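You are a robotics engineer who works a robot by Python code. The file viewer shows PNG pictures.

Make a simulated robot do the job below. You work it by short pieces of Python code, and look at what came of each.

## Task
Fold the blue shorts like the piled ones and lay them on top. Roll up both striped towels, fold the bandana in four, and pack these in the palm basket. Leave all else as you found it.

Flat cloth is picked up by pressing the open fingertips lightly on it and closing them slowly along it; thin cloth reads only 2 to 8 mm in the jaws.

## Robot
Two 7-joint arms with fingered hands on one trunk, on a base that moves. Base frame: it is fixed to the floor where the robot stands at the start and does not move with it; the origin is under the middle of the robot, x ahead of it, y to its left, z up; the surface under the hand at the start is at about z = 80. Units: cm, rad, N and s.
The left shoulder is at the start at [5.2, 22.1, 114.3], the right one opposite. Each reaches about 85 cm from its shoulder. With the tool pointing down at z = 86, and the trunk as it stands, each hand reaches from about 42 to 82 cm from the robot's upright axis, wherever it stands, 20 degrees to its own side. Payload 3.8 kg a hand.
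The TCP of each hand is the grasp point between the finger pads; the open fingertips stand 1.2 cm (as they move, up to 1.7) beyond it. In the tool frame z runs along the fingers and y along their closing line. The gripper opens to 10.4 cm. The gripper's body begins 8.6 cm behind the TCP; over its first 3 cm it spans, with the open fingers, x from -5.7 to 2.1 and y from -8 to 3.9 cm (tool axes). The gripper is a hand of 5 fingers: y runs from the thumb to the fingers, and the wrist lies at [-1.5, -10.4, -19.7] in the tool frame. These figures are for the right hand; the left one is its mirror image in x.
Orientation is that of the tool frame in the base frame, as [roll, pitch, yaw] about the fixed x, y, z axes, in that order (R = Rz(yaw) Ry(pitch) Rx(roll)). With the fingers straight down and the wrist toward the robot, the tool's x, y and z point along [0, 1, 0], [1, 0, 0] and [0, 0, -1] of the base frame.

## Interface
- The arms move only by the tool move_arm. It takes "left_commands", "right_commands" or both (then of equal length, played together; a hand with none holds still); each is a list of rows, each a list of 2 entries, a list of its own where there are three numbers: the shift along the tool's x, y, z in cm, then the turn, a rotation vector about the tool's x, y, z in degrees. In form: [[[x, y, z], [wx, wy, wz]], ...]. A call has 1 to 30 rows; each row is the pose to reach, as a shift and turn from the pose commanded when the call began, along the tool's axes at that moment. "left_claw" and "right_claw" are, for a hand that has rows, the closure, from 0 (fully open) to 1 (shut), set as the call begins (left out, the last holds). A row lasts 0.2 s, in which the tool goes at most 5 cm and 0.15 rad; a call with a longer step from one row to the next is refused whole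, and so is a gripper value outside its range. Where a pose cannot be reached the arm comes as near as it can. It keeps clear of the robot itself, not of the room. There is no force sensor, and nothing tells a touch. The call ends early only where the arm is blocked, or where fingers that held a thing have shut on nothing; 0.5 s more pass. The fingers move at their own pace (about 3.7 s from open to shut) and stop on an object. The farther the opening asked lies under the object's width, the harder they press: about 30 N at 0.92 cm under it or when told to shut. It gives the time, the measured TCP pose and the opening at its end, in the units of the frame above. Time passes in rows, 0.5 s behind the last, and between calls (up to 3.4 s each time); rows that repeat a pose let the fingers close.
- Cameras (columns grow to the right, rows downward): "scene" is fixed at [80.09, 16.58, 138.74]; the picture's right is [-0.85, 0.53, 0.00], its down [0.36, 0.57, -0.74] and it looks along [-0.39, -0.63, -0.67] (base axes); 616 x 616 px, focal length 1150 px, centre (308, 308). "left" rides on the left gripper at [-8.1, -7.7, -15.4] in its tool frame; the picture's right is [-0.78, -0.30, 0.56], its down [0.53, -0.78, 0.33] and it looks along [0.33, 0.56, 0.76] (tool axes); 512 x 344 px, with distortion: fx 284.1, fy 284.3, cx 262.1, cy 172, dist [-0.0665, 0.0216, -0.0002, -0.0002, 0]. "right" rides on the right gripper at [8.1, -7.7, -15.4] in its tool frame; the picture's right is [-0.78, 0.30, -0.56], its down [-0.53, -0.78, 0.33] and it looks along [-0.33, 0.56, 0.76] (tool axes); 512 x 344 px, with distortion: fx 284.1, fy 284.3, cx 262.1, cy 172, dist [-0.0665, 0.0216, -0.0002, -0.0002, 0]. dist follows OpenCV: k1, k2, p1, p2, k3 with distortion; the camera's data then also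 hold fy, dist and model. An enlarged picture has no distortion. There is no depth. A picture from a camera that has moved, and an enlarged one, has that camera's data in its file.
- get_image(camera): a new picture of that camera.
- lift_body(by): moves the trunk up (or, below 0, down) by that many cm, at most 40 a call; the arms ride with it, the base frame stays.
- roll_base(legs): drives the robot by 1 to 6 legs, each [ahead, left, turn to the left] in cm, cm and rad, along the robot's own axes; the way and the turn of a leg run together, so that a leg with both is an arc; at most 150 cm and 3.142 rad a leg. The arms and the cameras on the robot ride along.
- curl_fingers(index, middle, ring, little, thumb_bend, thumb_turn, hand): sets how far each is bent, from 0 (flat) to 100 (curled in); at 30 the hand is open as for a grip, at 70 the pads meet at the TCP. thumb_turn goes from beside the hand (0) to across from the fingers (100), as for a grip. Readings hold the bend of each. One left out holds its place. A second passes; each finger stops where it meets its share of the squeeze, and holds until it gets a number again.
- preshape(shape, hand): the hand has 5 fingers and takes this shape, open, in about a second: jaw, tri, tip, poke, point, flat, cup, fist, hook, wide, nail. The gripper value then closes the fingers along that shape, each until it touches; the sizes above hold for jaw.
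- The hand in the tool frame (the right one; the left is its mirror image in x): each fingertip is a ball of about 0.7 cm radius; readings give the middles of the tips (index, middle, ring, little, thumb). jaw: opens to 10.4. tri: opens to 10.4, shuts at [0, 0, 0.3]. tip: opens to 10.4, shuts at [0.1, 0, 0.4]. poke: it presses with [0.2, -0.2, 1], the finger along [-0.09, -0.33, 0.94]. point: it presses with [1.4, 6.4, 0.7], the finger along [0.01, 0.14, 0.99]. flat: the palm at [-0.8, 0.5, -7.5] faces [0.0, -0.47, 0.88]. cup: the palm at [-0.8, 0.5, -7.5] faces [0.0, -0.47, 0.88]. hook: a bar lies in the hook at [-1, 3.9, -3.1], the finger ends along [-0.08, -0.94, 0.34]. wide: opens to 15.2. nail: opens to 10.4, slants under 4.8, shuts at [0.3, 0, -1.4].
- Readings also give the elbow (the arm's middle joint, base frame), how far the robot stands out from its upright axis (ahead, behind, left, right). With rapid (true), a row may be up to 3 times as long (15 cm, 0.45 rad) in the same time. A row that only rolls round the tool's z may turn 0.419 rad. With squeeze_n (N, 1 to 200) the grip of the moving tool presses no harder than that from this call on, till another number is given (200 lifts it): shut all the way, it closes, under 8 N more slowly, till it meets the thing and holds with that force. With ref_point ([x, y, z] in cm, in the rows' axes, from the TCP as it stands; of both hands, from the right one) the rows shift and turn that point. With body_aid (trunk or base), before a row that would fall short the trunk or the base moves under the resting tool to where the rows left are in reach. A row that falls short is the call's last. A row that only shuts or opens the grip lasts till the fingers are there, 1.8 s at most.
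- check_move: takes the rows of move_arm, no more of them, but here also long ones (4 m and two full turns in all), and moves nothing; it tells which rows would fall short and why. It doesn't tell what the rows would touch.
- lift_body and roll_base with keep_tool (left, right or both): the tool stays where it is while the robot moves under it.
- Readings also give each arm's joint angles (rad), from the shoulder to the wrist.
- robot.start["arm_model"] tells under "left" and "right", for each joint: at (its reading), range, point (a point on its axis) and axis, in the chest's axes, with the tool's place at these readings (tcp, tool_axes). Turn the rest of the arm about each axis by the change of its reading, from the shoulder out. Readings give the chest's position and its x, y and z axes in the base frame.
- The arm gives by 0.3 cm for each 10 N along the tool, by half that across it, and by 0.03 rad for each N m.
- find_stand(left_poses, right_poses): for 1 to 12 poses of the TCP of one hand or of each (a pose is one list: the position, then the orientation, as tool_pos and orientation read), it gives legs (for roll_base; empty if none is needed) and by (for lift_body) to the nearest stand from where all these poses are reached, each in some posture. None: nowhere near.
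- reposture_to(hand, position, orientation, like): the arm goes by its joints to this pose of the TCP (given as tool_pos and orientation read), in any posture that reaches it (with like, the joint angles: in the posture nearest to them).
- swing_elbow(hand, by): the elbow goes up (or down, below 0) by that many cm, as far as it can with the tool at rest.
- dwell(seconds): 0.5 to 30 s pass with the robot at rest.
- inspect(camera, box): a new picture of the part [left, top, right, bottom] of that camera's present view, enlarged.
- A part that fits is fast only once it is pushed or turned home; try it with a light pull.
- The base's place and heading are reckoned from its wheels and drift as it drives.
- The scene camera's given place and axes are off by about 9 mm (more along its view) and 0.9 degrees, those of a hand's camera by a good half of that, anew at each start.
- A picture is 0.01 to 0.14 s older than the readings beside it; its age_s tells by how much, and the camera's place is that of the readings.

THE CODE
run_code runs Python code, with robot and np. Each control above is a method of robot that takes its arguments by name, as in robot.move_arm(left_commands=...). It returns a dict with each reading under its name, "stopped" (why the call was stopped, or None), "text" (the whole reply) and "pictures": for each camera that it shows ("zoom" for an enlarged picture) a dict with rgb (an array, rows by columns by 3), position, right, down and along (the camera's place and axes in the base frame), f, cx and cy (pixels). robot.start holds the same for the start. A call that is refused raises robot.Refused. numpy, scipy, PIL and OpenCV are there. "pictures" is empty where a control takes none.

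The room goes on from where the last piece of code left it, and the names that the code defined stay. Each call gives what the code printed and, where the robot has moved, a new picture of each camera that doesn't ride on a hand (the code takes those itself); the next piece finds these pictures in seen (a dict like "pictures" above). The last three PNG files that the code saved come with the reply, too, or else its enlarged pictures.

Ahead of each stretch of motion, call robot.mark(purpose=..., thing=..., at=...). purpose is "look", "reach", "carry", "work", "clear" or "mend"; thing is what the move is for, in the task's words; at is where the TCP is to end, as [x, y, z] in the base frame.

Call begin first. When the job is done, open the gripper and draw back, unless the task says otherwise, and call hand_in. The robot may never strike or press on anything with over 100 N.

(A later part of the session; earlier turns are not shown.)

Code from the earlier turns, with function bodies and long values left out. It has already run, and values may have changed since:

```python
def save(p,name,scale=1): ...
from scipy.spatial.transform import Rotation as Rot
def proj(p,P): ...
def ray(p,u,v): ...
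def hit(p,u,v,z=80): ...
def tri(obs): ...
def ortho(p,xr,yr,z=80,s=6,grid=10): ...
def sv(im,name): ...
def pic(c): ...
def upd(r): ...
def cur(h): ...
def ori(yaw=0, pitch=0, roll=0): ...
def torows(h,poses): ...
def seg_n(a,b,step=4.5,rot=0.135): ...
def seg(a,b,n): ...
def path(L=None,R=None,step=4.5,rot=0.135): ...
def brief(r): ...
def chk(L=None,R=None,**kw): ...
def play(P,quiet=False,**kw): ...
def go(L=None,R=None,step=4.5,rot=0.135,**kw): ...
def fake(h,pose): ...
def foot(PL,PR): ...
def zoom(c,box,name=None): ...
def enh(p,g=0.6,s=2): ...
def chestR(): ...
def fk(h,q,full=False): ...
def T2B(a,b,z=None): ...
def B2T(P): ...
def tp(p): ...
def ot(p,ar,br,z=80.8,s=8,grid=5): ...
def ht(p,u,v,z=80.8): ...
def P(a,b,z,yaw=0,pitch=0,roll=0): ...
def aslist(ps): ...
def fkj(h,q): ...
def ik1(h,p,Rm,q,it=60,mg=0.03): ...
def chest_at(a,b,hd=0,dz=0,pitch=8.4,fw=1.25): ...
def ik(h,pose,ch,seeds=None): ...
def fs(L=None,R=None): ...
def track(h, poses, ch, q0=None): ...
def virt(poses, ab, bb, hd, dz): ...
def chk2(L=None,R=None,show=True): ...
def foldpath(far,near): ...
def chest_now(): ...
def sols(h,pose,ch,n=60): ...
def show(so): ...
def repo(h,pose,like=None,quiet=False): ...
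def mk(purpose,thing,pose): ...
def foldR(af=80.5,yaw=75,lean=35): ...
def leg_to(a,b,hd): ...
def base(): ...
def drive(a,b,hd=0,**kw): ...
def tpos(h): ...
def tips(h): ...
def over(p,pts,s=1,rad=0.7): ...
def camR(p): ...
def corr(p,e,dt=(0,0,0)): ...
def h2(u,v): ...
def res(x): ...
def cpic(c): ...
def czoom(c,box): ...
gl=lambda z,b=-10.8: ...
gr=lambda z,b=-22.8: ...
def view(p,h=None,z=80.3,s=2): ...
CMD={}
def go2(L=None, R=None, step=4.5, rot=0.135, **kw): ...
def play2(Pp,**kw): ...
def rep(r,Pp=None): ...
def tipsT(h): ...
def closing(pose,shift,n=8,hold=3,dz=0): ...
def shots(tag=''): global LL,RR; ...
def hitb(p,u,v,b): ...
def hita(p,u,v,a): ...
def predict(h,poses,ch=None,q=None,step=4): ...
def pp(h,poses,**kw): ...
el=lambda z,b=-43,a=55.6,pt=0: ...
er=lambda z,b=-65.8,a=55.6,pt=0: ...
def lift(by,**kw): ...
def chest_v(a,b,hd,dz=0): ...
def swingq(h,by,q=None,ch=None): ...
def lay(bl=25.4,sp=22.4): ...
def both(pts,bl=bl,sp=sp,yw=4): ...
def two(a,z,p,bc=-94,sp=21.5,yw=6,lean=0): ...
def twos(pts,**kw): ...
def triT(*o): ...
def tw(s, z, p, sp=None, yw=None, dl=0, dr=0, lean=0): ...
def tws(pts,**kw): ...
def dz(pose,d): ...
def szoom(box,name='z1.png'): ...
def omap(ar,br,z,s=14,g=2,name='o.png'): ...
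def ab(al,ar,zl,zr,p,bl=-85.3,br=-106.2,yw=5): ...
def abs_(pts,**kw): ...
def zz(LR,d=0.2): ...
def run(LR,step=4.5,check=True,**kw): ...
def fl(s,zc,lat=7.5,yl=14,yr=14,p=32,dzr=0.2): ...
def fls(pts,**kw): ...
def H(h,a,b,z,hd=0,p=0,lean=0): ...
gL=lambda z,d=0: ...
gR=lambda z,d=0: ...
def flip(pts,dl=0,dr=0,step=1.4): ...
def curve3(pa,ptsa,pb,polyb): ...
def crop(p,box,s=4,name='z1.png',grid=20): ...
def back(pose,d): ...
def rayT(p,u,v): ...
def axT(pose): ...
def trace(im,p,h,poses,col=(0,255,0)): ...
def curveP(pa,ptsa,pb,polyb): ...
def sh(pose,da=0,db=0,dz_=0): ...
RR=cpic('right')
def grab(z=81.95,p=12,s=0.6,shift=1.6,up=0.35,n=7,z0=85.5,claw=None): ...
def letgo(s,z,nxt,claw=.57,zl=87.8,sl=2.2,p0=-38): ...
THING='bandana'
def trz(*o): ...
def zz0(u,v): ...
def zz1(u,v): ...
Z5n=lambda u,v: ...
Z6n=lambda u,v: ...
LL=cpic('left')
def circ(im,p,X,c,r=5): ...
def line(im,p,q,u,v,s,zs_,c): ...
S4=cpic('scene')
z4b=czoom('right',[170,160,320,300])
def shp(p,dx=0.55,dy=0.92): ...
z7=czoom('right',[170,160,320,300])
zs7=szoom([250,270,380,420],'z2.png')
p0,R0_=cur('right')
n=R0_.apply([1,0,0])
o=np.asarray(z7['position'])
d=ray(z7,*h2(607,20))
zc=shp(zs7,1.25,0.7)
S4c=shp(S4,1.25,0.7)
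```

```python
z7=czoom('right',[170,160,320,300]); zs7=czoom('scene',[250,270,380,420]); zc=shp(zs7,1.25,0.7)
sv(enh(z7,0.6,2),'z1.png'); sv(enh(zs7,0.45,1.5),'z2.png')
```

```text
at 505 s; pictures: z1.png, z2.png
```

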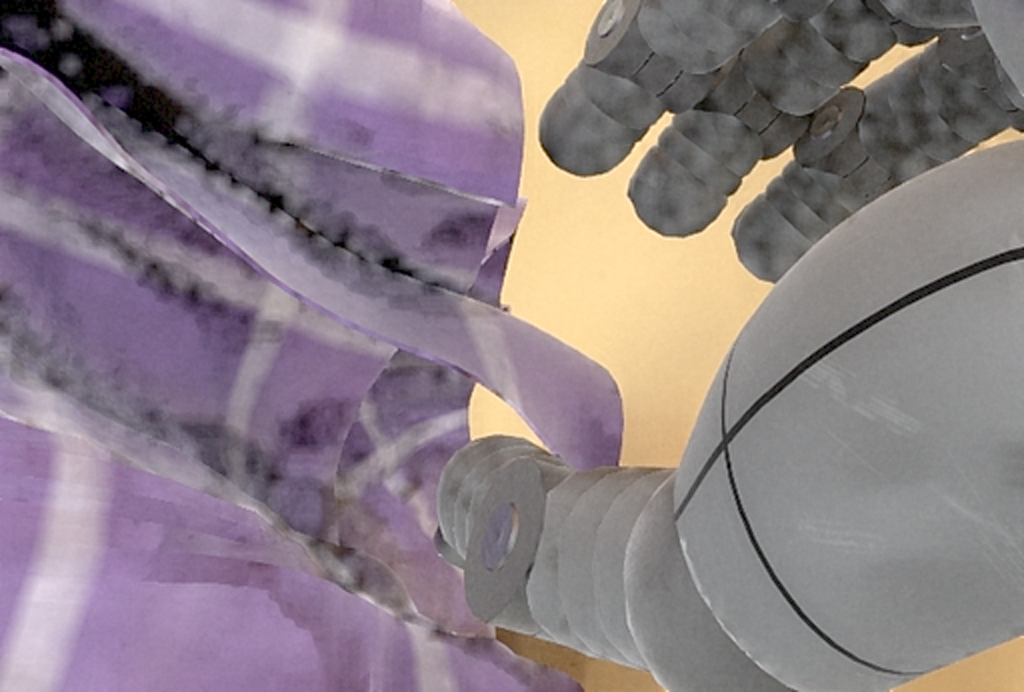

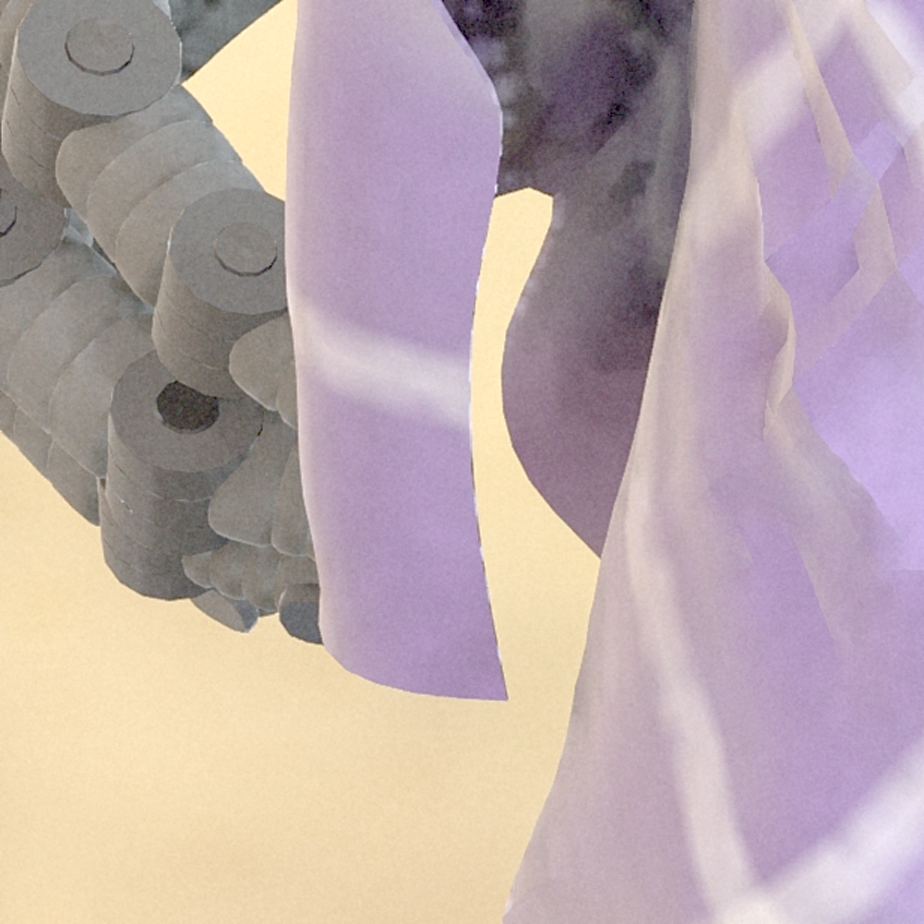

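```python
G4=H('right',49.6,-30.3,92.4,-50,0,-78)
G4a=back(G4,3.6); G4a=(G4a[0]+G4[1].apply([0,0.6,0]),G4a[1])
print(B2T(G4a[0])); chk2(None,[G4a,G4]); pp('right',[G4a,G4])
mk('mend',THING,G4a)
r=run((None,[G4a]),step=2,rot=0.1,right_claw=.72)
z8=czoom('right',[150,150,310,290]); sv(enh(z8,0.6,2),'z1.png'); print(tipsT('right'))
```

```text
[ 47.28817624 -33.02309484  93.14848209]
every row is in reach
right [([7, -64, 90], True), ([9, -61, 89], True)] q [ 0.35  0.35 -0.88  1.97 -0.78 -1.01  2.6 ]
t 506.3
  left [ 48.99 -27.87 131.  ] err [-0.01  0.13  0.  ] 0.3deg w 0.0 elbowT [ 25.   7. 114.] bend [70.0, 71.0, 72.0, 71.0, 70.0, 100.0]
  right [ 47.2  -32.96  93.19] err [-0.09  0.06  0.04] 0.3deg w 2.98 elbowT [  7. -64.  90.] bend [59.0, 59.0, 59.0, 58.0, 58.0, 100.0]
[[ 49.01 -34.33  93.7 ]
 [ 48.71 -34.46  92.07]
 [ 48.15 -34.99  90.51]
 [ 47.25 -36.24  89.35]
 [ 46.12 -31.05  93.1 ]]
at 506 s; pictures: scene, z1.png
```

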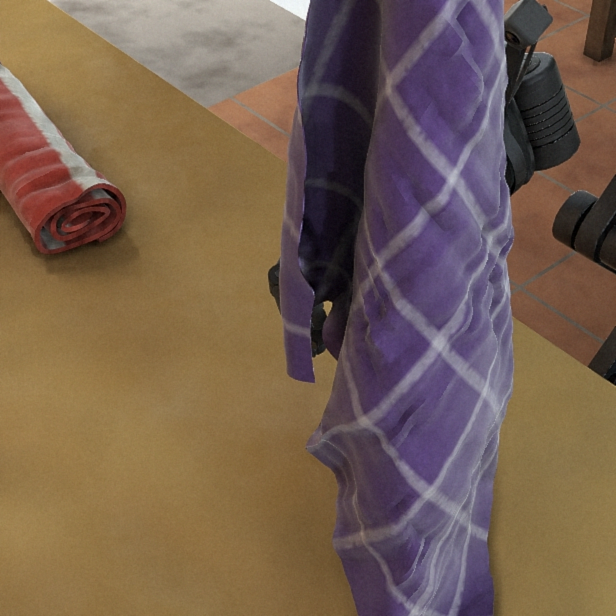

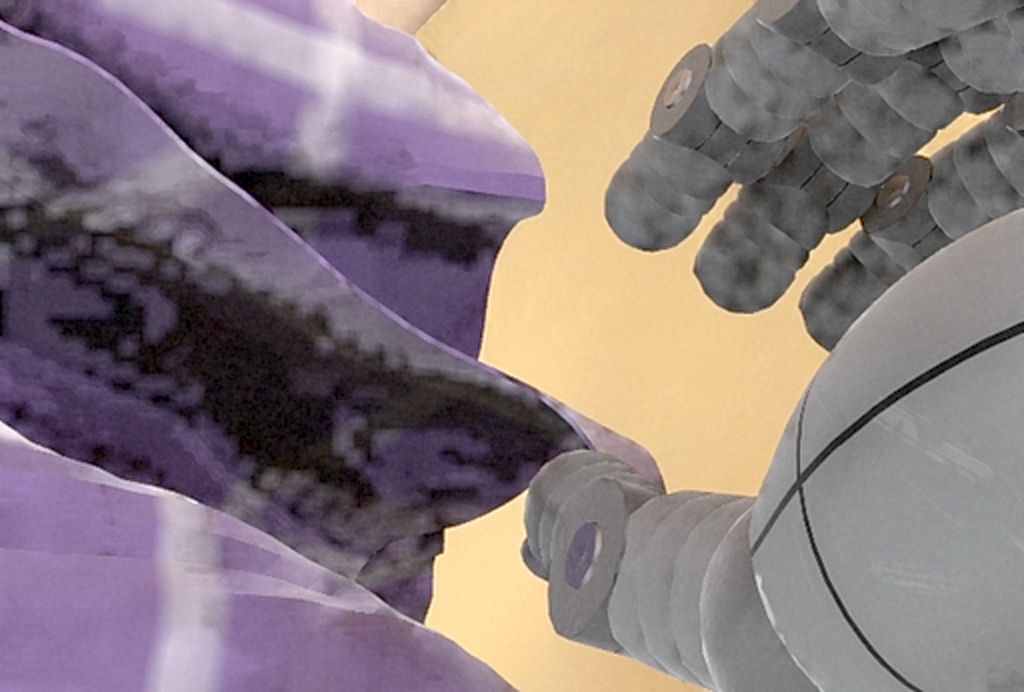

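```python
z8=czoom('right',[150,150,310,290]); sv(enh(z8,0.45,2),'z1.png'); K8=cpic('right'); sv(enh(K8,0.5,2),'r.png')
```

```text
at 506 s; pictures: z1.png, r.png
```

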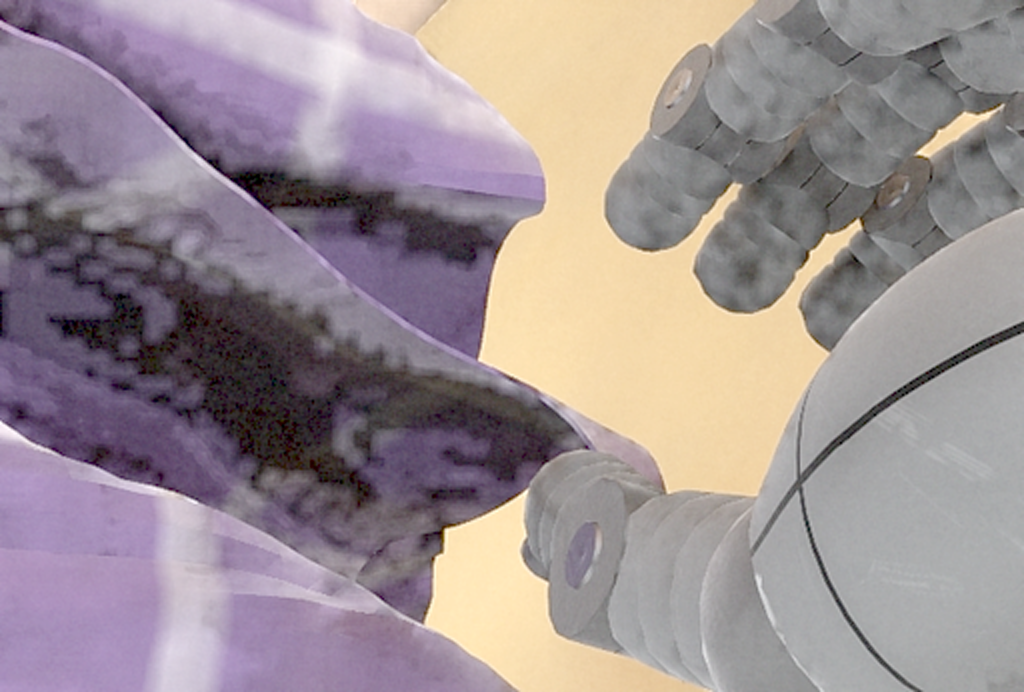

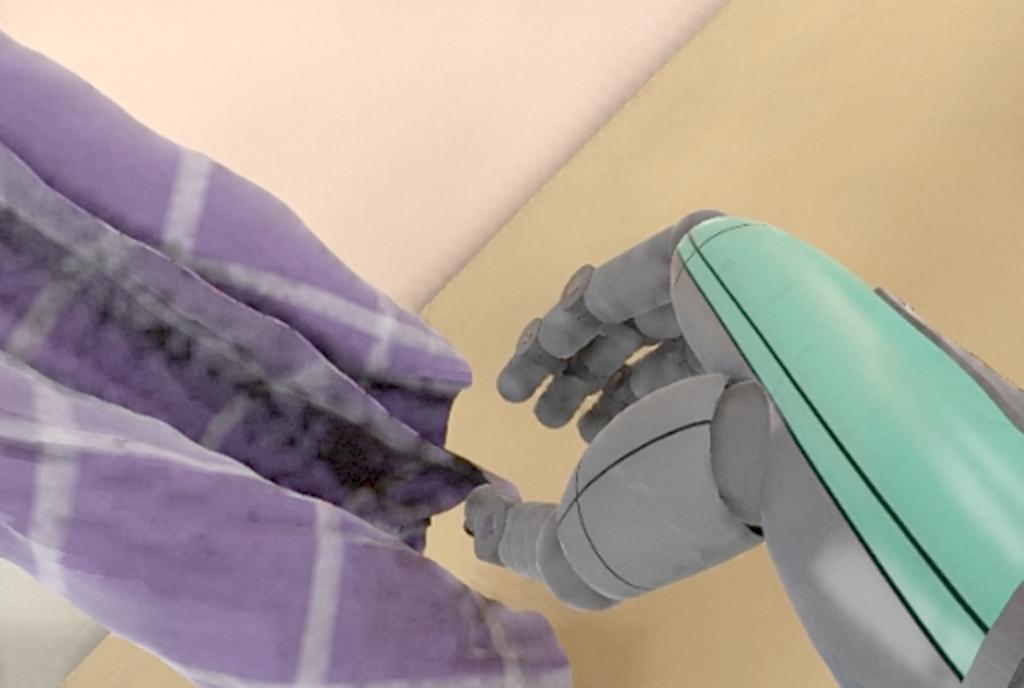

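```python
edge7=[(0,50),(60,85),(130,165),(200,228),(280,287),(350,325),(420,355),(475,380),(520,415),(560,460),(600,510)]
curve3(z8,[(100,65),(190,150),(280,222),(380,305),(478,360),(540,395),(590,445)],z7,edge7)
fold7=[(380,275),(470,295),(530,325),(590,355),(615,380),(623,420),(620,470)]
print('fold'); curve3(z8,[(600,422),(645,452),(663,485)],z7,fold7)
print('back bottom',[ht(z8,*h2(450,527),z).tolist() for z in (91,92,93,94)])
```

```text
(100, 65) -> [45. 76.] [ 47.1 -31.9 101. ] 0.01
(190, 150) -> [130. 165.] [ 46.8 -31.8  99.8] 0.01
(280, 222) -> [213. 238.] [ 46.7 -31.8  98.6] 0.0
(380, 305) -> [318. 308.] [ 46.8 -31.6  97. ] 0.0
(478, 360) -> [422. 356.] [ 47.  -31.7  95.5] 0.01
(540, 395) -> [486. 389.] [ 47.1 -31.8  94.4] 0.0
(590, 445) -> [535. 432.] [ 47.1 -31.6  93.3] 0.0
fold
(600, 422) -> [594. 359.] [ 49.1 -31.4  92.1] 0.0
(645, 452) -> [621. 412.] [ 48.3 -31.6  91.7] 0.0
(663, 485) -> [621. 460.] [ 47.5 -31.6  91.6] 0.0
back bottom [[51.6, -27.9, 91.0], [50.1, -28.5, 92.0], [48.7, -29.1, 93.0], [47.2, -29.7, 94.0]]
at 506 s; pictures: none, as the robot has not moved
```

```python
G5=H('right',49.4,-31.9,93.6,-52,0,-78)
mk('mend',THING,G5)
r=run((None,[H('right',47.6,-32.2,93.4,-52,0,-78),G5]),step=1.0)
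z9=czoom('right',[170,160,320,300]); sv(enh(z9,0.5,2),'z1.png'); print(tipsT('right'))
```

```text
t 507.4
  left [ 49.   -27.88 131.  ] err [0.   0.12 0.  ] 0.3deg w 0.0 elbowT [ 25.   7. 114.] bend [70.0, 71.0, 72.0, 71.0, 70.0, 100.0]
  right [ 49.38 -31.84  93.66] err [-0.02  0.06  0.06] 0.3deg w 2.98 elbowT [  9. -62.  90.] bend [59.0, 59.0, 59.0, 58.0, 58.0, 100.0]
[[ 51.14 -33.28  94.17]
 [ 50.84 -33.39  92.54]
 [ 50.25 -33.9   90.98]
 [ 49.3  -35.11  89.82]
 [ 48.37 -29.89  93.57]]
at 507 s; pictures: scene, z1.png
```

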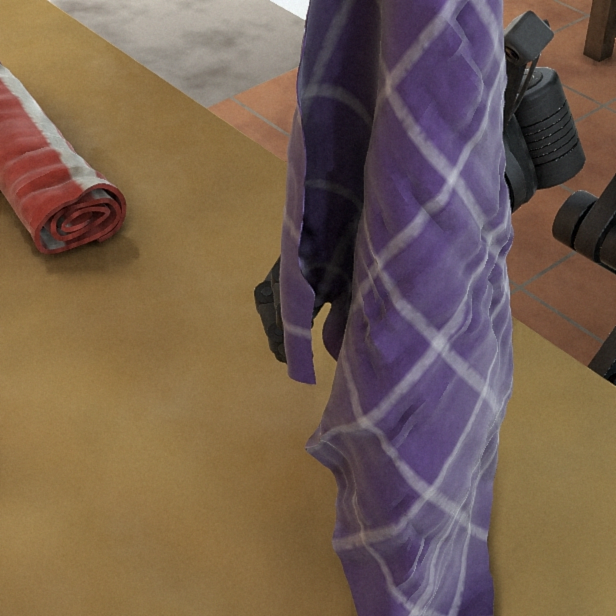

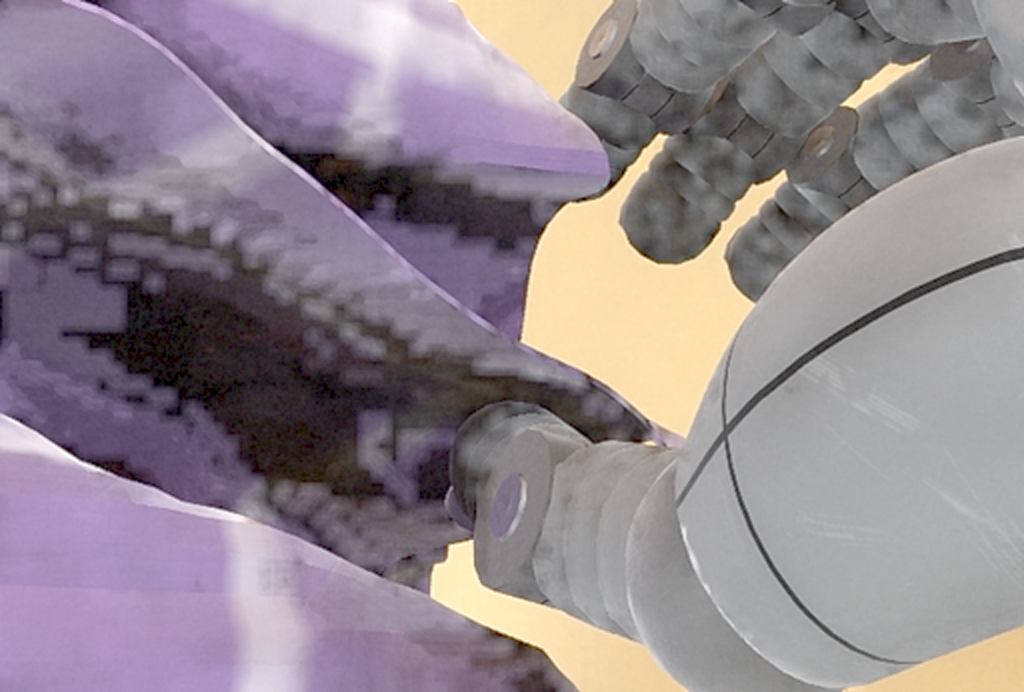

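```python
G6=dz(G5,-0.15)
rows=closing(G6,-0.6,4,5,0)
r=play2({'right':rows},right_claw=1)
z9=czoom('right',[170,160,320,300]); sv(enh(z9,0.5,2),'z1.png'); print(tipsT('right'))
```

```text
t 509.6
  left [ 49.02 -27.88 130.98] err [ 0.02  0.12 -0.02] 0.3deg w 0.0 elbowT [ 25.   7. 114.] bend [70.0, 71.0, 72.0, 71.0, 70.0, 100.0]
  right [ 49.   -31.37  93.44] err [-0.03  0.06 -0.01] 0.3deg w 0.0 elbowT [  8. -62.  90.] bend [70.0, 71.0, 72.0, 72.0, 70.0, 100.0]
[[ 49.65 -31.29  93.99]
 [ 49.17 -31.37  92.29]
 [ 48.66 -31.62  90.84]
 [ 47.38 -32.91  89.57]
 [ 48.9  -30.76  93.38]]
at 510 s; pictures: scene, z1.png
```

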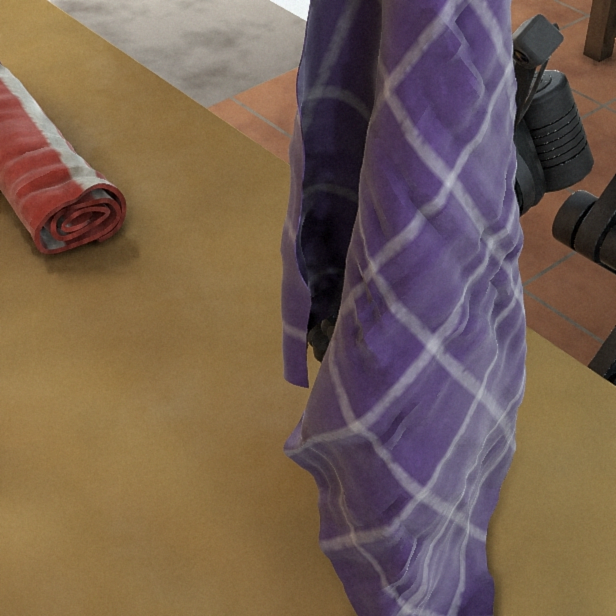

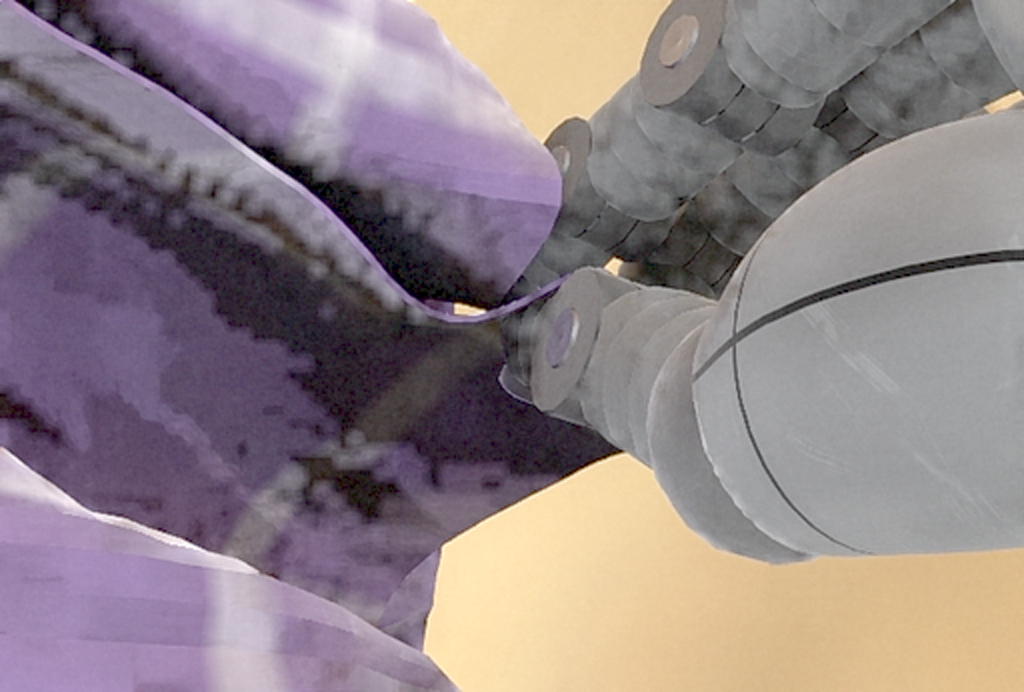

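```python
from scipy.spatial.transform import Slerp
def sl(Ra,Rb,t): return Slerp([0,1],Rot.concatenate([Ra,Rb]))(float(np.clip(t,0,1)))
BC=-32
Lf=H('left',48,BC+17,122,-10,52); Rf=H('right',48,BC-17,122,10,52)
l0=CMD['left']; r0=CMD['right']; Ls=[];Rs=[]
for t in np.linspace(0,1,9)[1:]:
    ph=np.radians(5.2+(90-5.2)*t); d=37.7-3.7*min(1,t*3)
    pl=B2T(l0[0])*(1-t)+B2T(Lf[0])*t
    pr=pl+np.array([-2.5*np.sin(np.pi*min(1,t*1.3)),-d*np.sin(ph),-d*np.cos(ph)])
    Ls.append((T2B(*pl),sl(l0[1],Lf[1],t))); Rs.append((T2B(*pr),sl(r0[1],Rf[1],t)))
    print(pl.round(1),pr.round(1),np.linalg.norm(pl-pr).round(1))
def bp(a,z,p,sp=34,yw=10,bc=None): 
    bc=BC if bc is None else bc
    return H('left',a,bc+sp/2,z,-yw,p),H('right',a,bc-sp/2,z,yw,p)
lay=[bp(48,120,50),bp(58,110,42),bp(72,97,35),bp(60,95,35),bp(49,83.5,35),bp(44,84,35)]
chk2(Ls+[x[0] for x in lay],Rs+[x[1] for x in lay])
pp('left',Ls+[x[0] for x in lay]); pp('right',Rs+[x[1] for x in lay])
```

```text
[ 48.9 -26.4 129.9] [ 47.7 -36.3  94.9] 36.3
[ 48.8 -24.8 128.8] [ 46.6 -40.3  97.5] 35.0
[ 48.6 -23.1 127.6] [ 46.1 -43.6 100.5] 34.1
[ 48.5 -21.5 126.5] [ 46.3 -46.6 103.6] 34.1
[ 48.4 -19.9 125.4] [ 47.  -48.8 107.5] 34.0
[ 48.3 -18.2 124.2] [ 48.1 -49.9 112. ] 34.0
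[ 48.1 -16.6 123.1] [ 48.1 -50.  116.9] 34.0
[ 48. -15. 122.] [ 48. -49. 122.] 34.0
every row is in reach
left [([24, 8, 113], True), ([23, 10, 112], True), ([21, 11, 111], True), ([20, 12, 111], True), ([19, 13, 110], True), ([17, 14, 110], True), ([16, 15, 110], True), ([14, 16, 110], True), ([14, 16, 109], True), ([17, 13, 106], True), ([23, 4, 104], True), ([15, 11, 101], True), ([6, 13, 98], True), ([3, 14, 99], True)] q [ 0.16  0.98 -0.71  2.21 -0.47 -0.75  1.34]
right [([8, -67, 92], True), ([7, -72, 95], True), ([7, -76, 99], True), ([7, -79, 104], True), ([6, -81, 108], True), ([7, -81, 111], True), ([8, -81, 112], True), ([11, -80, 112], True), ([11, -80, 112], True), ([16, -76, 108], True), ([23, -68, 105], True), ([15, -74, 103], True), ([6, -76, 99], True), ([3, -78, 101], True)] q [ 0.18  1.08 -0.73  2.21 -0.49 -0.73  1.45]
at 510 s; pictures: scene
```

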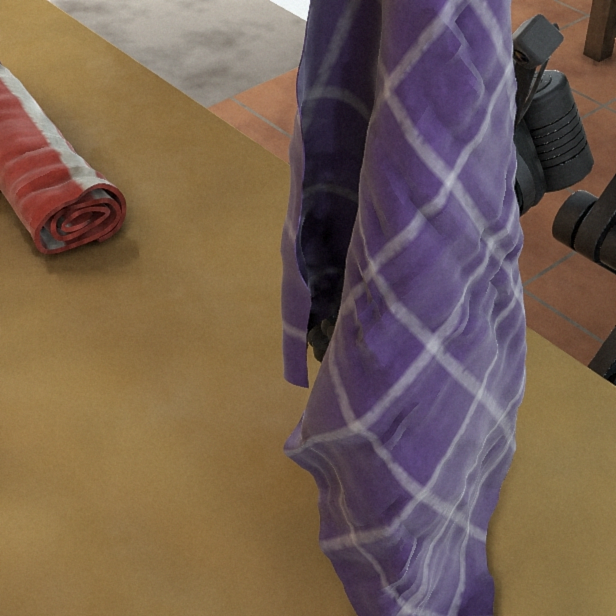

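```python
mk('work',THING,Rs[-1])
r=run((Ls,Rs),step=2.2,rot=0.1)
shots()
```

```text
t 514.9
  left [ 47.98 -14.89 122.02] err [-0.02  0.11  0.02] 0.3deg w 0.0 elbowT [ 14.  16. 110.] bend [70.0, 71.0, 72.0, 71.0, 70.0, 100.0]
  right [ 47.98 -48.91 122.02] err [-0.02  0.09  0.02] 0.3deg w 0.0 elbowT [ 11. -80. 112.] bend [71.0, 71.0, 72.0, 72.0, 73.0, 100.0]
at 516 s; pictures: scene, l.png, r.png
```

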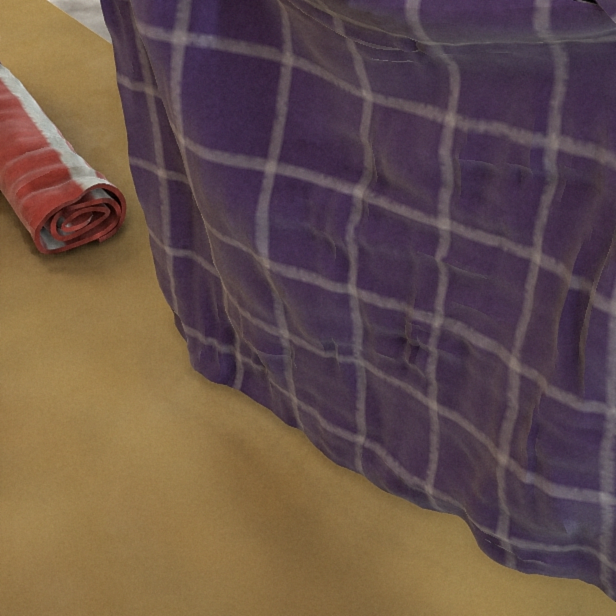

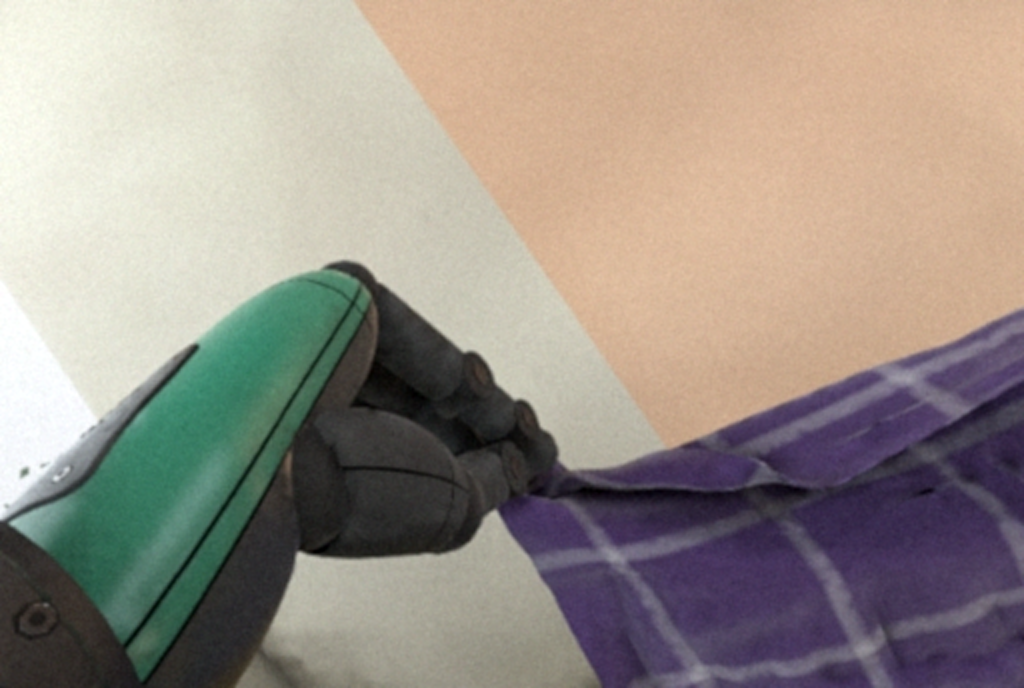

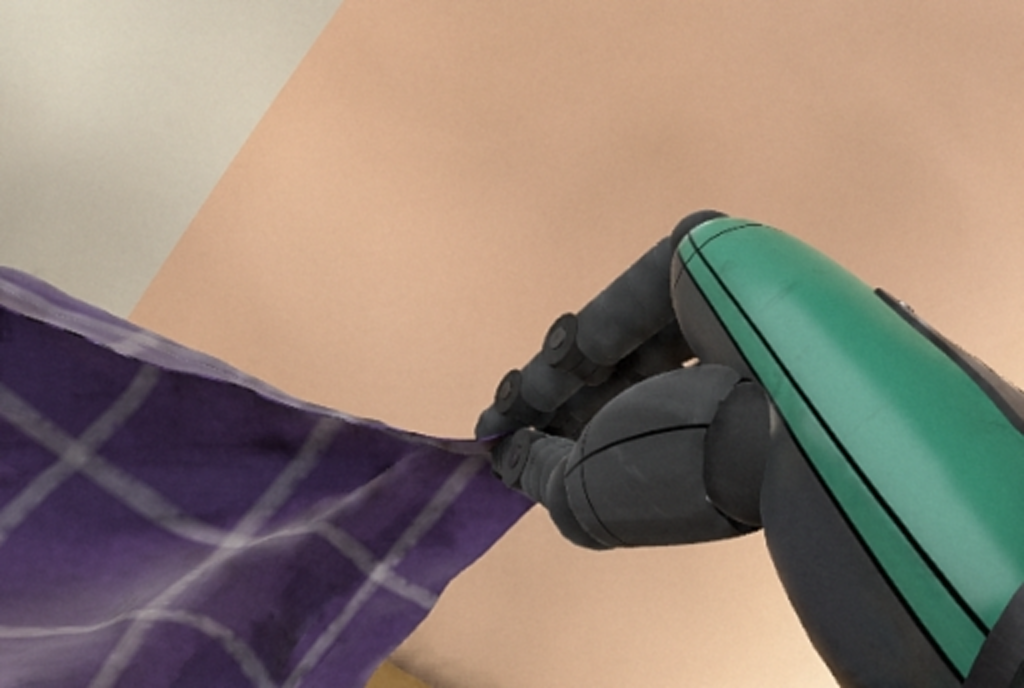

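```python
shots(); S=cpic('scene'); Sc=shp(S,1.0,0.8)
im=enh(S,0.7,1.5); sv(im,'s.png')
for uv in [(193,368),(300,428),(400,490),(470,520),(520,572),(610,598)]:
    print(uv,'on a=48:',hita(Sc,*uv,48),' on table:',ht(Sc,*uv,80.3))
for uv in [(600,473),(700,440),(860,372),(1020,312)]: print('L top',hita(LL,*h2(*uv),48.5))
for uv in [(440,437),(300,400),(150,330),(5,268)]: print('R top',hita(RR,*h2(*uv),48.5))
print('lines on scene',[hita(Sc,*uv,48).tolist() for uv in [(180,40),(288,60),(368,95),(450,118),(553,145)]])
print([hita(Sc,*uv,48).tolist() for uv in [(450,118),(446,222),(437,320),(435,402),(432,490)]])
```

```text
(193, 368) on a=48: [ 48.  -48.7  77.5]  on table: [ 49.6 -46.3  80.3]
(300, 428) on a=48: [ 48.  -36.3  81.3]  on table: [ 47.4 -36.9  80.3]
(400, 490) on a=48: [ 48.  -26.8  83.6]  on table: [ 46.  -28.6  80.3]
(470, 520) on a=48: [ 48.  -21.3  86.1]  on table: [ 44.3 -24.   80.3]
(520, 572) on a=48: [ 48.  -17.4  85.3]  on table: [ 44.9 -19.3  80.3]
(610, 598) on a=48: [ 48. -12.  89.]  on table: [ 42.2 -14.6  80.3]
L top [ 48.5 -16.9 120.4]
L top [ 48.5 -20.2 119.6]
L top [ 48.5 -25.6 118.6]
L top [ 48.5 -30.6 117.5]
R top [ 48.5 -46.7 120.9]
R top [ 48.5 -42.5 119.5]
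R top [ 48.5 -37.7 118.8]
R top [ 48.5 -33.4 118.1]
lines on scene [[48.0, -47.0, 105.8], [48.0, -37.3, 108.8], [48.0, -31.3, 109.5], [48.0, -25.9, 110.8], [48.0, -20.2, 112.3]]
[[48.0, -25.9, 110.8], [48.0, -25.5, 105.2], [48.0, -25.4, 98.8], [48.0, -24.9, 93.1], [48.0, -24.3, 86.0]]
at 516 s; pictures: l.png, r.png, s.png
```

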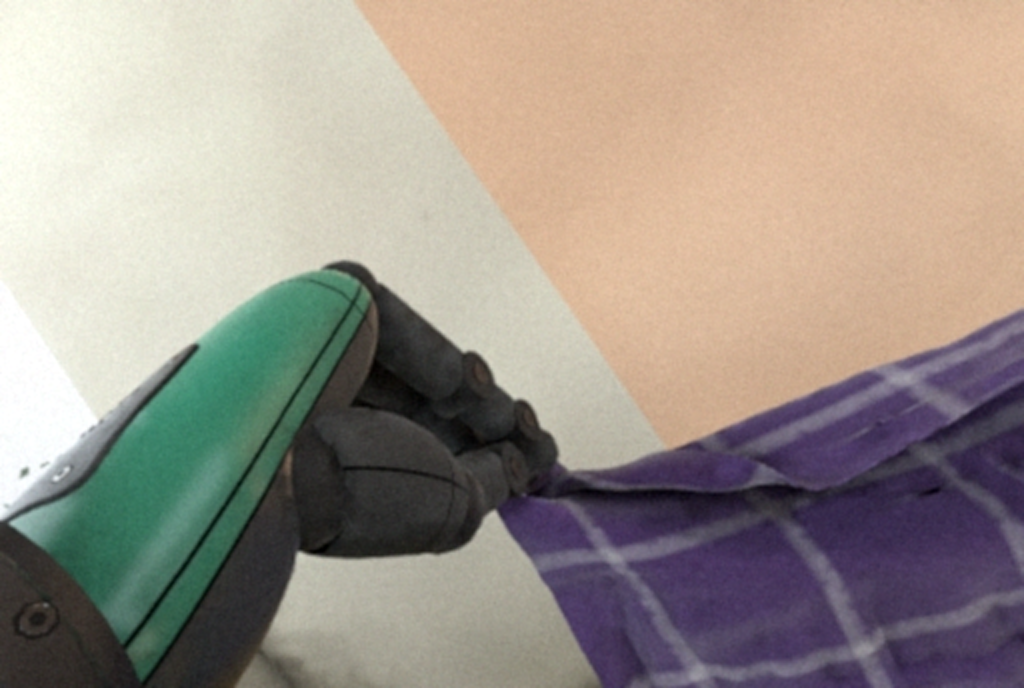

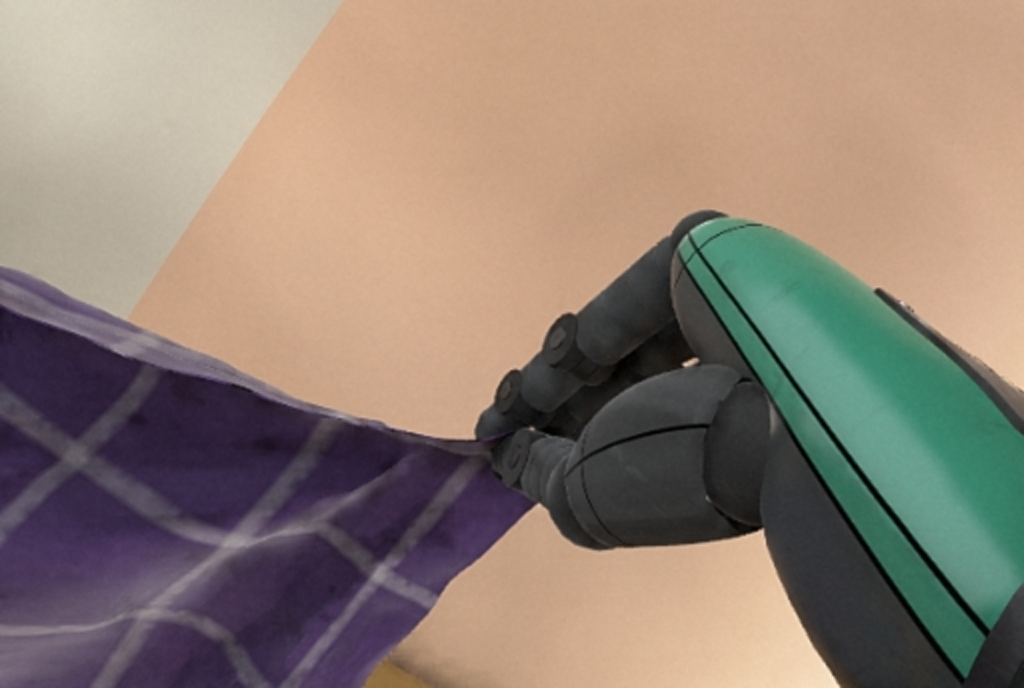

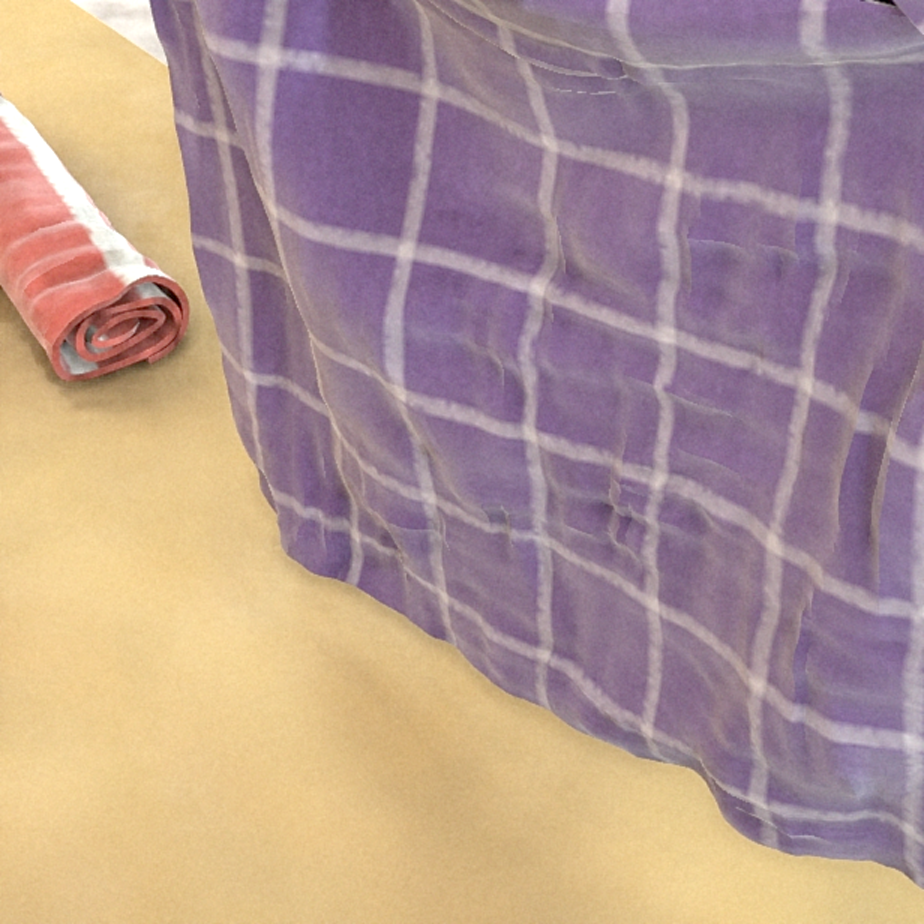

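```python
l,r_=bp(47,123.5,44,36.2,8)
mk('work',THING,l)
r=run(([l],[r_]),step=0.5,rot=0.035)
r=upd(robot.dwell(seconds=1.5))
shots()
```

```text
t 517.9
  left [ 47.01 -13.82 123.43] err [ 0.01  0.08 -0.07] 0.2deg w 0.0 elbowT [ 16.  15. 111.] bend [70.0, 71.0, 72.0, 71.0, 70.0, 100.0]
  right [ 46.98 -49.97 123.43] err [-0.02  0.13 -0.07] 0.4deg w 0.0 elbowT [ 13. -79. 113.] bend [70.0, 71.0, 72.0, 72.0, 73.0, 100.0]
at 520 s; pictures: scene, l.png, r.png
```

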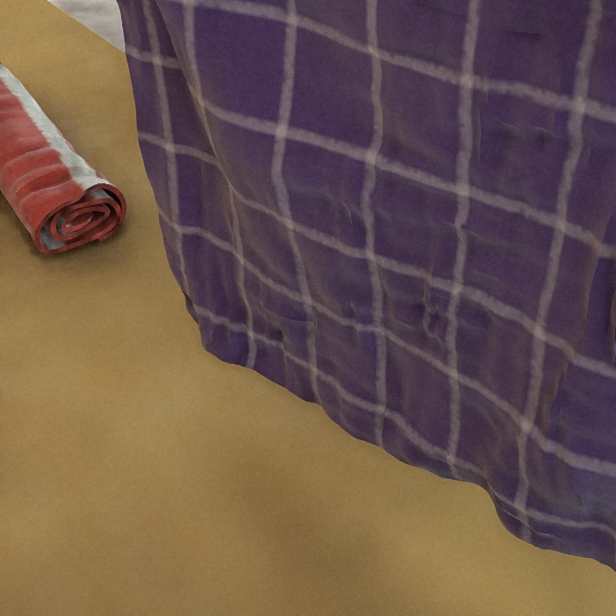

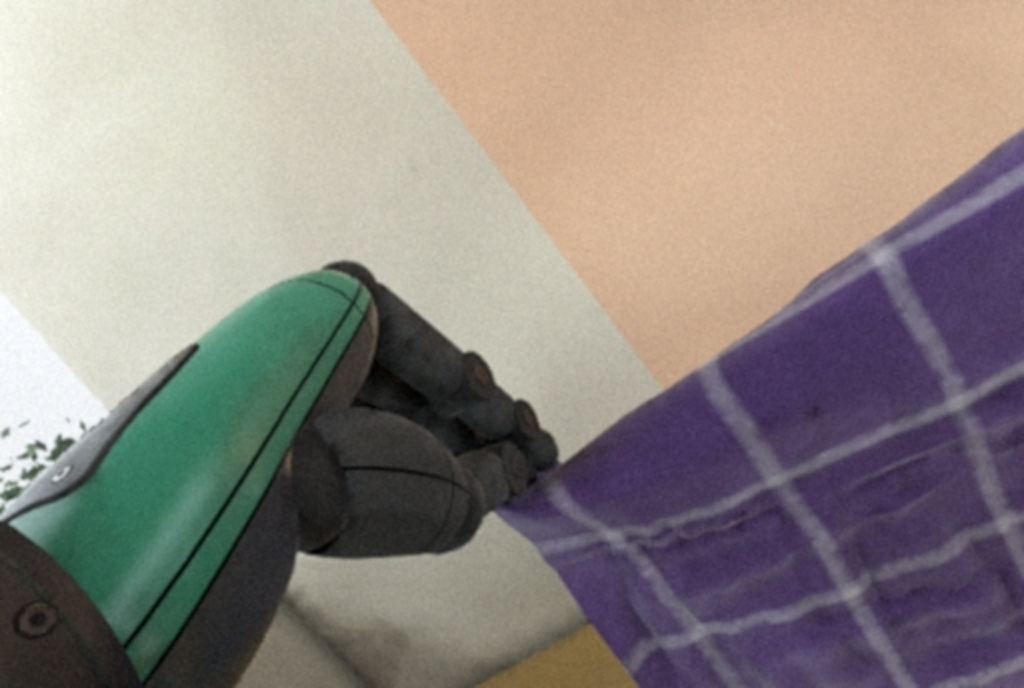

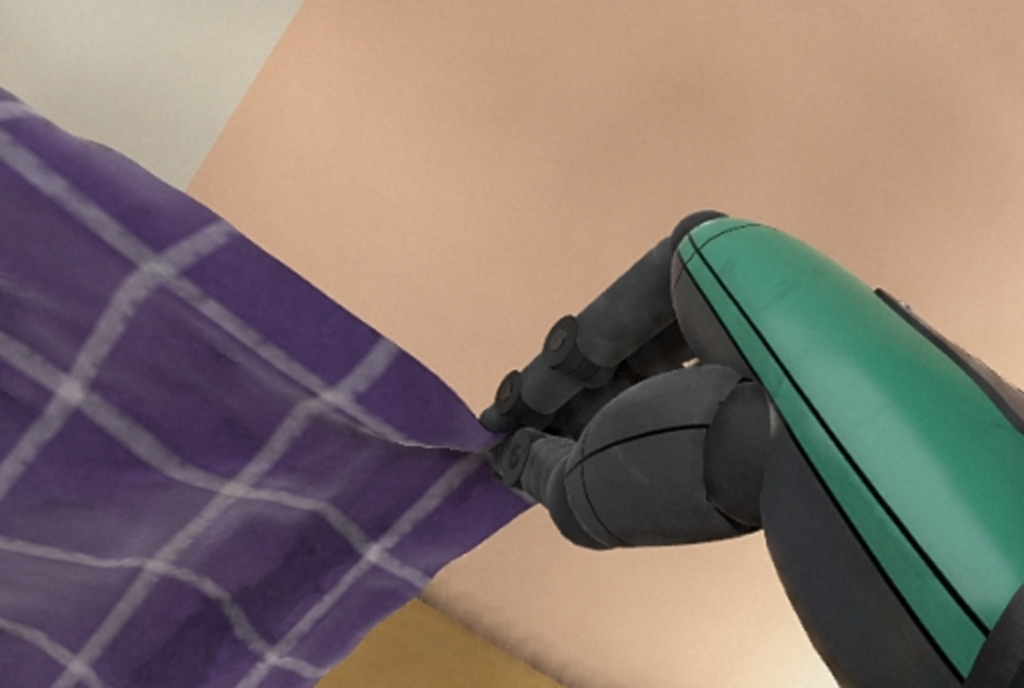

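```python
S=cpic('scene'); Sc=shp(S,1.0,0.8)
sv(enh(S,0.7,1.5),'s.png')
for uv in [(205,350),(250,366),(320,404),(380,445),(452,480),(485,487),(530,543),(612,568)]:
    print(uv,'on a=47:',hita(Sc,*uv,47),' z=83:',ht(Sc,*uv,83))
print([hita(Sc,*uv,47).tolist() for uv in [(468,82),(462,190),(456,290),(455,375),(451,460),(452,480)]])
print([hita(Sc,*uv,47).tolist() for uv in [(376,52),(372,158),(372,257),(378,330),(382,410),(380,445)]])
print([hita(Sc,*uv,47).tolist() for uv in [(583,107),(562,220),(538,330),(526,428),(520,510),(530,543)]])
print('R',[hita(RR,*h2(*uv),47.3).tolist() for uv in [(480,455),(393,345),(325,402),(232,490),(158,567),(225,225),(160,268),(72,393)]])
print('L',[hita(LL,*h2(*uv),47.3).tolist() for uv in [(550,485),(617,538),(700,632),(708,365),(775,478),(850,588),(880,250),(960,403)]])
```

```text
(205, 350) on a=47: [ 47.  -48.4  79. ]  z=83: [ 49.3 -44.9  83. ]
(250, 366) on a=47: [ 47.  -42.9  81.5]  z=83: [ 47.9 -41.6  83. ]
(320, 404) on a=47: [ 47.  -35.4  83.6]  z=83: [ 46.6 -35.8  83. ]
(380, 445) on a=47: [ 47.  -29.7  84.5]  z=83: [ 46.1 -30.6  83. ]
(452, 480) on a=47: [ 47.  -23.8  86.6]  z=83: [ 44.6 -25.6  83. ]
(485, 487) on a=47: [ 47.  -21.4  88.2]  z=83: [ 43.5 -23.9  83. ]
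(530, 543) on a=47: [ 47.  -17.8  86.7]  z=83: [ 44.6 -19.3  83. ]
(612, 568) on a=47: [ 47.  -12.8  89.7]  z=83: [ 42.3 -15.   83. ]
[[47.0, -26.0, 112.3], [47.0, -25.6, 106.6], [47.0, -25.2, 100.5], [47.0, -24.6, 94.8], [47.0, -24.0, 88.2], [47.0, -23.8, 86.6]]
[[47.0, -31.9, 111.2], [47.0, -31.8, 105.1], [47.0, -31.4, 98.8], [47.0, -30.5, 93.8], [47.0, -29.8, 87.7], [47.0, -29.7, 84.5]]
[[47.0, -19.8, 113.9], [47.0, -19.8, 108.2], [47.0, -19.9, 101.4], [47.0, -19.5, 94.8], [47.0, -18.8, 88.6], [47.0, -17.8, 86.7]]
R [[47.3, -49.2, 122.5], [47.3, -44.9, 123.9], [47.3, -44.3, 121.2], [47.3, -43.5, 116.9], [47.3, -42.9, 112.9], [47.3, -39.1, 124.1], [47.3, -38.2, 121.9], [47.3, -37.9, 116.9]]
L [[47.3, -14.0, 122.4], [47.3, -14.7, 119.4], [47.3, -14.9, 114.5], [47.3, -20.6, 122.9], [47.3, -20.3, 118.2], [47.3, -20.2, 113.0], [47.3, -26.7, 122.8], [47.3, -26.4, 117.0]]
at 520 s; pictures: s.png
```

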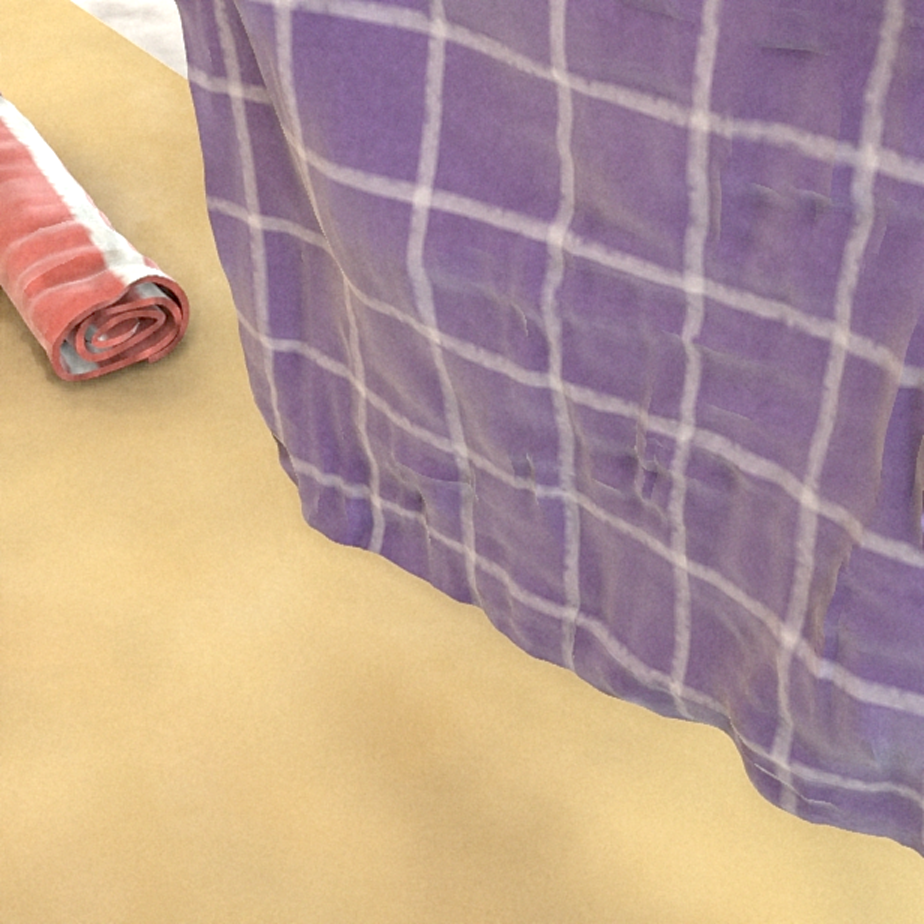

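```python
def seq(pts,sp=36.1,yw=8):
    o=[bp(*p,sp,yw) for p in pts]; return [x[0] for x in o],[x[1] for x in o]
ptsA=[(42.5,122,36),(43.3,119.3,35),(48.5,116.4,34),(54.5,113.3,33),(62,107.8,32),(68.5,102,30),(70.5,98.5,30)]
LR=seq(ptsA)
ret=seq([(66,96.5,30),(57,90.5,32),(48,83,35),(43,84,35)])
chk2(LR[0]+ret[0],LR[1]+ret[1]); pp('left',LR[0]+ret[0]); pp('right',LR[1]+ret[1])
mk('work',THING,LR[0][-1])
r=run(LR,step=[0.9,1.1,1.5,1.7,1.9,1.9,1.5])
shots()
```

```text
every row is in reach
left [([15, 16, 112], True), ([14, 16, 112], True), ([16, 15, 110], True), ([18, 13, 108], True), ([20, 10, 106], True), ([23, 6, 106], True), ([23, 5, 105], True), ([20, 8, 103], True), ([13, 11, 100], True), ([5, 13, 98], True), ([2, 15, 99], True)] q [ 0.11  1.01 -0.68  2.24 -0.51 -0.79  1.39]
right [([12, -80, 114], True), ([11, -80, 114], True), ([13, -79, 112], True), ([16, -77, 110], True), ([19, -74, 108], True), ([22, -70, 107], True), ([23, -68, 106], True), ([20, -71, 104], True), ([13, -75, 101], True), ([5, -76, 99], True), ([2, -78, 102], True)] q [ 0.11  1.1  -0.68  2.24 -0.52 -0.76  1.48]
t 526.1
  left [ 70.51 -13.85  98.59] err [0.01 0.1  0.09] 0.3deg w 0.0 elbowT [ 23.   5. 105.] bend [70.0, 71.0, 72.0, 71.0, 70.0, 100.0]
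  right [ 70.48 -49.88  98.51] err [-0.02  0.17  0.01] 0.4deg w 0.0 elbowT [ 23. -68. 106.] bend [70.0, 71.0, 72.0, 72.0, 73.0, 100.0]
at 526 s; pictures: scene, l.png, r.png
```

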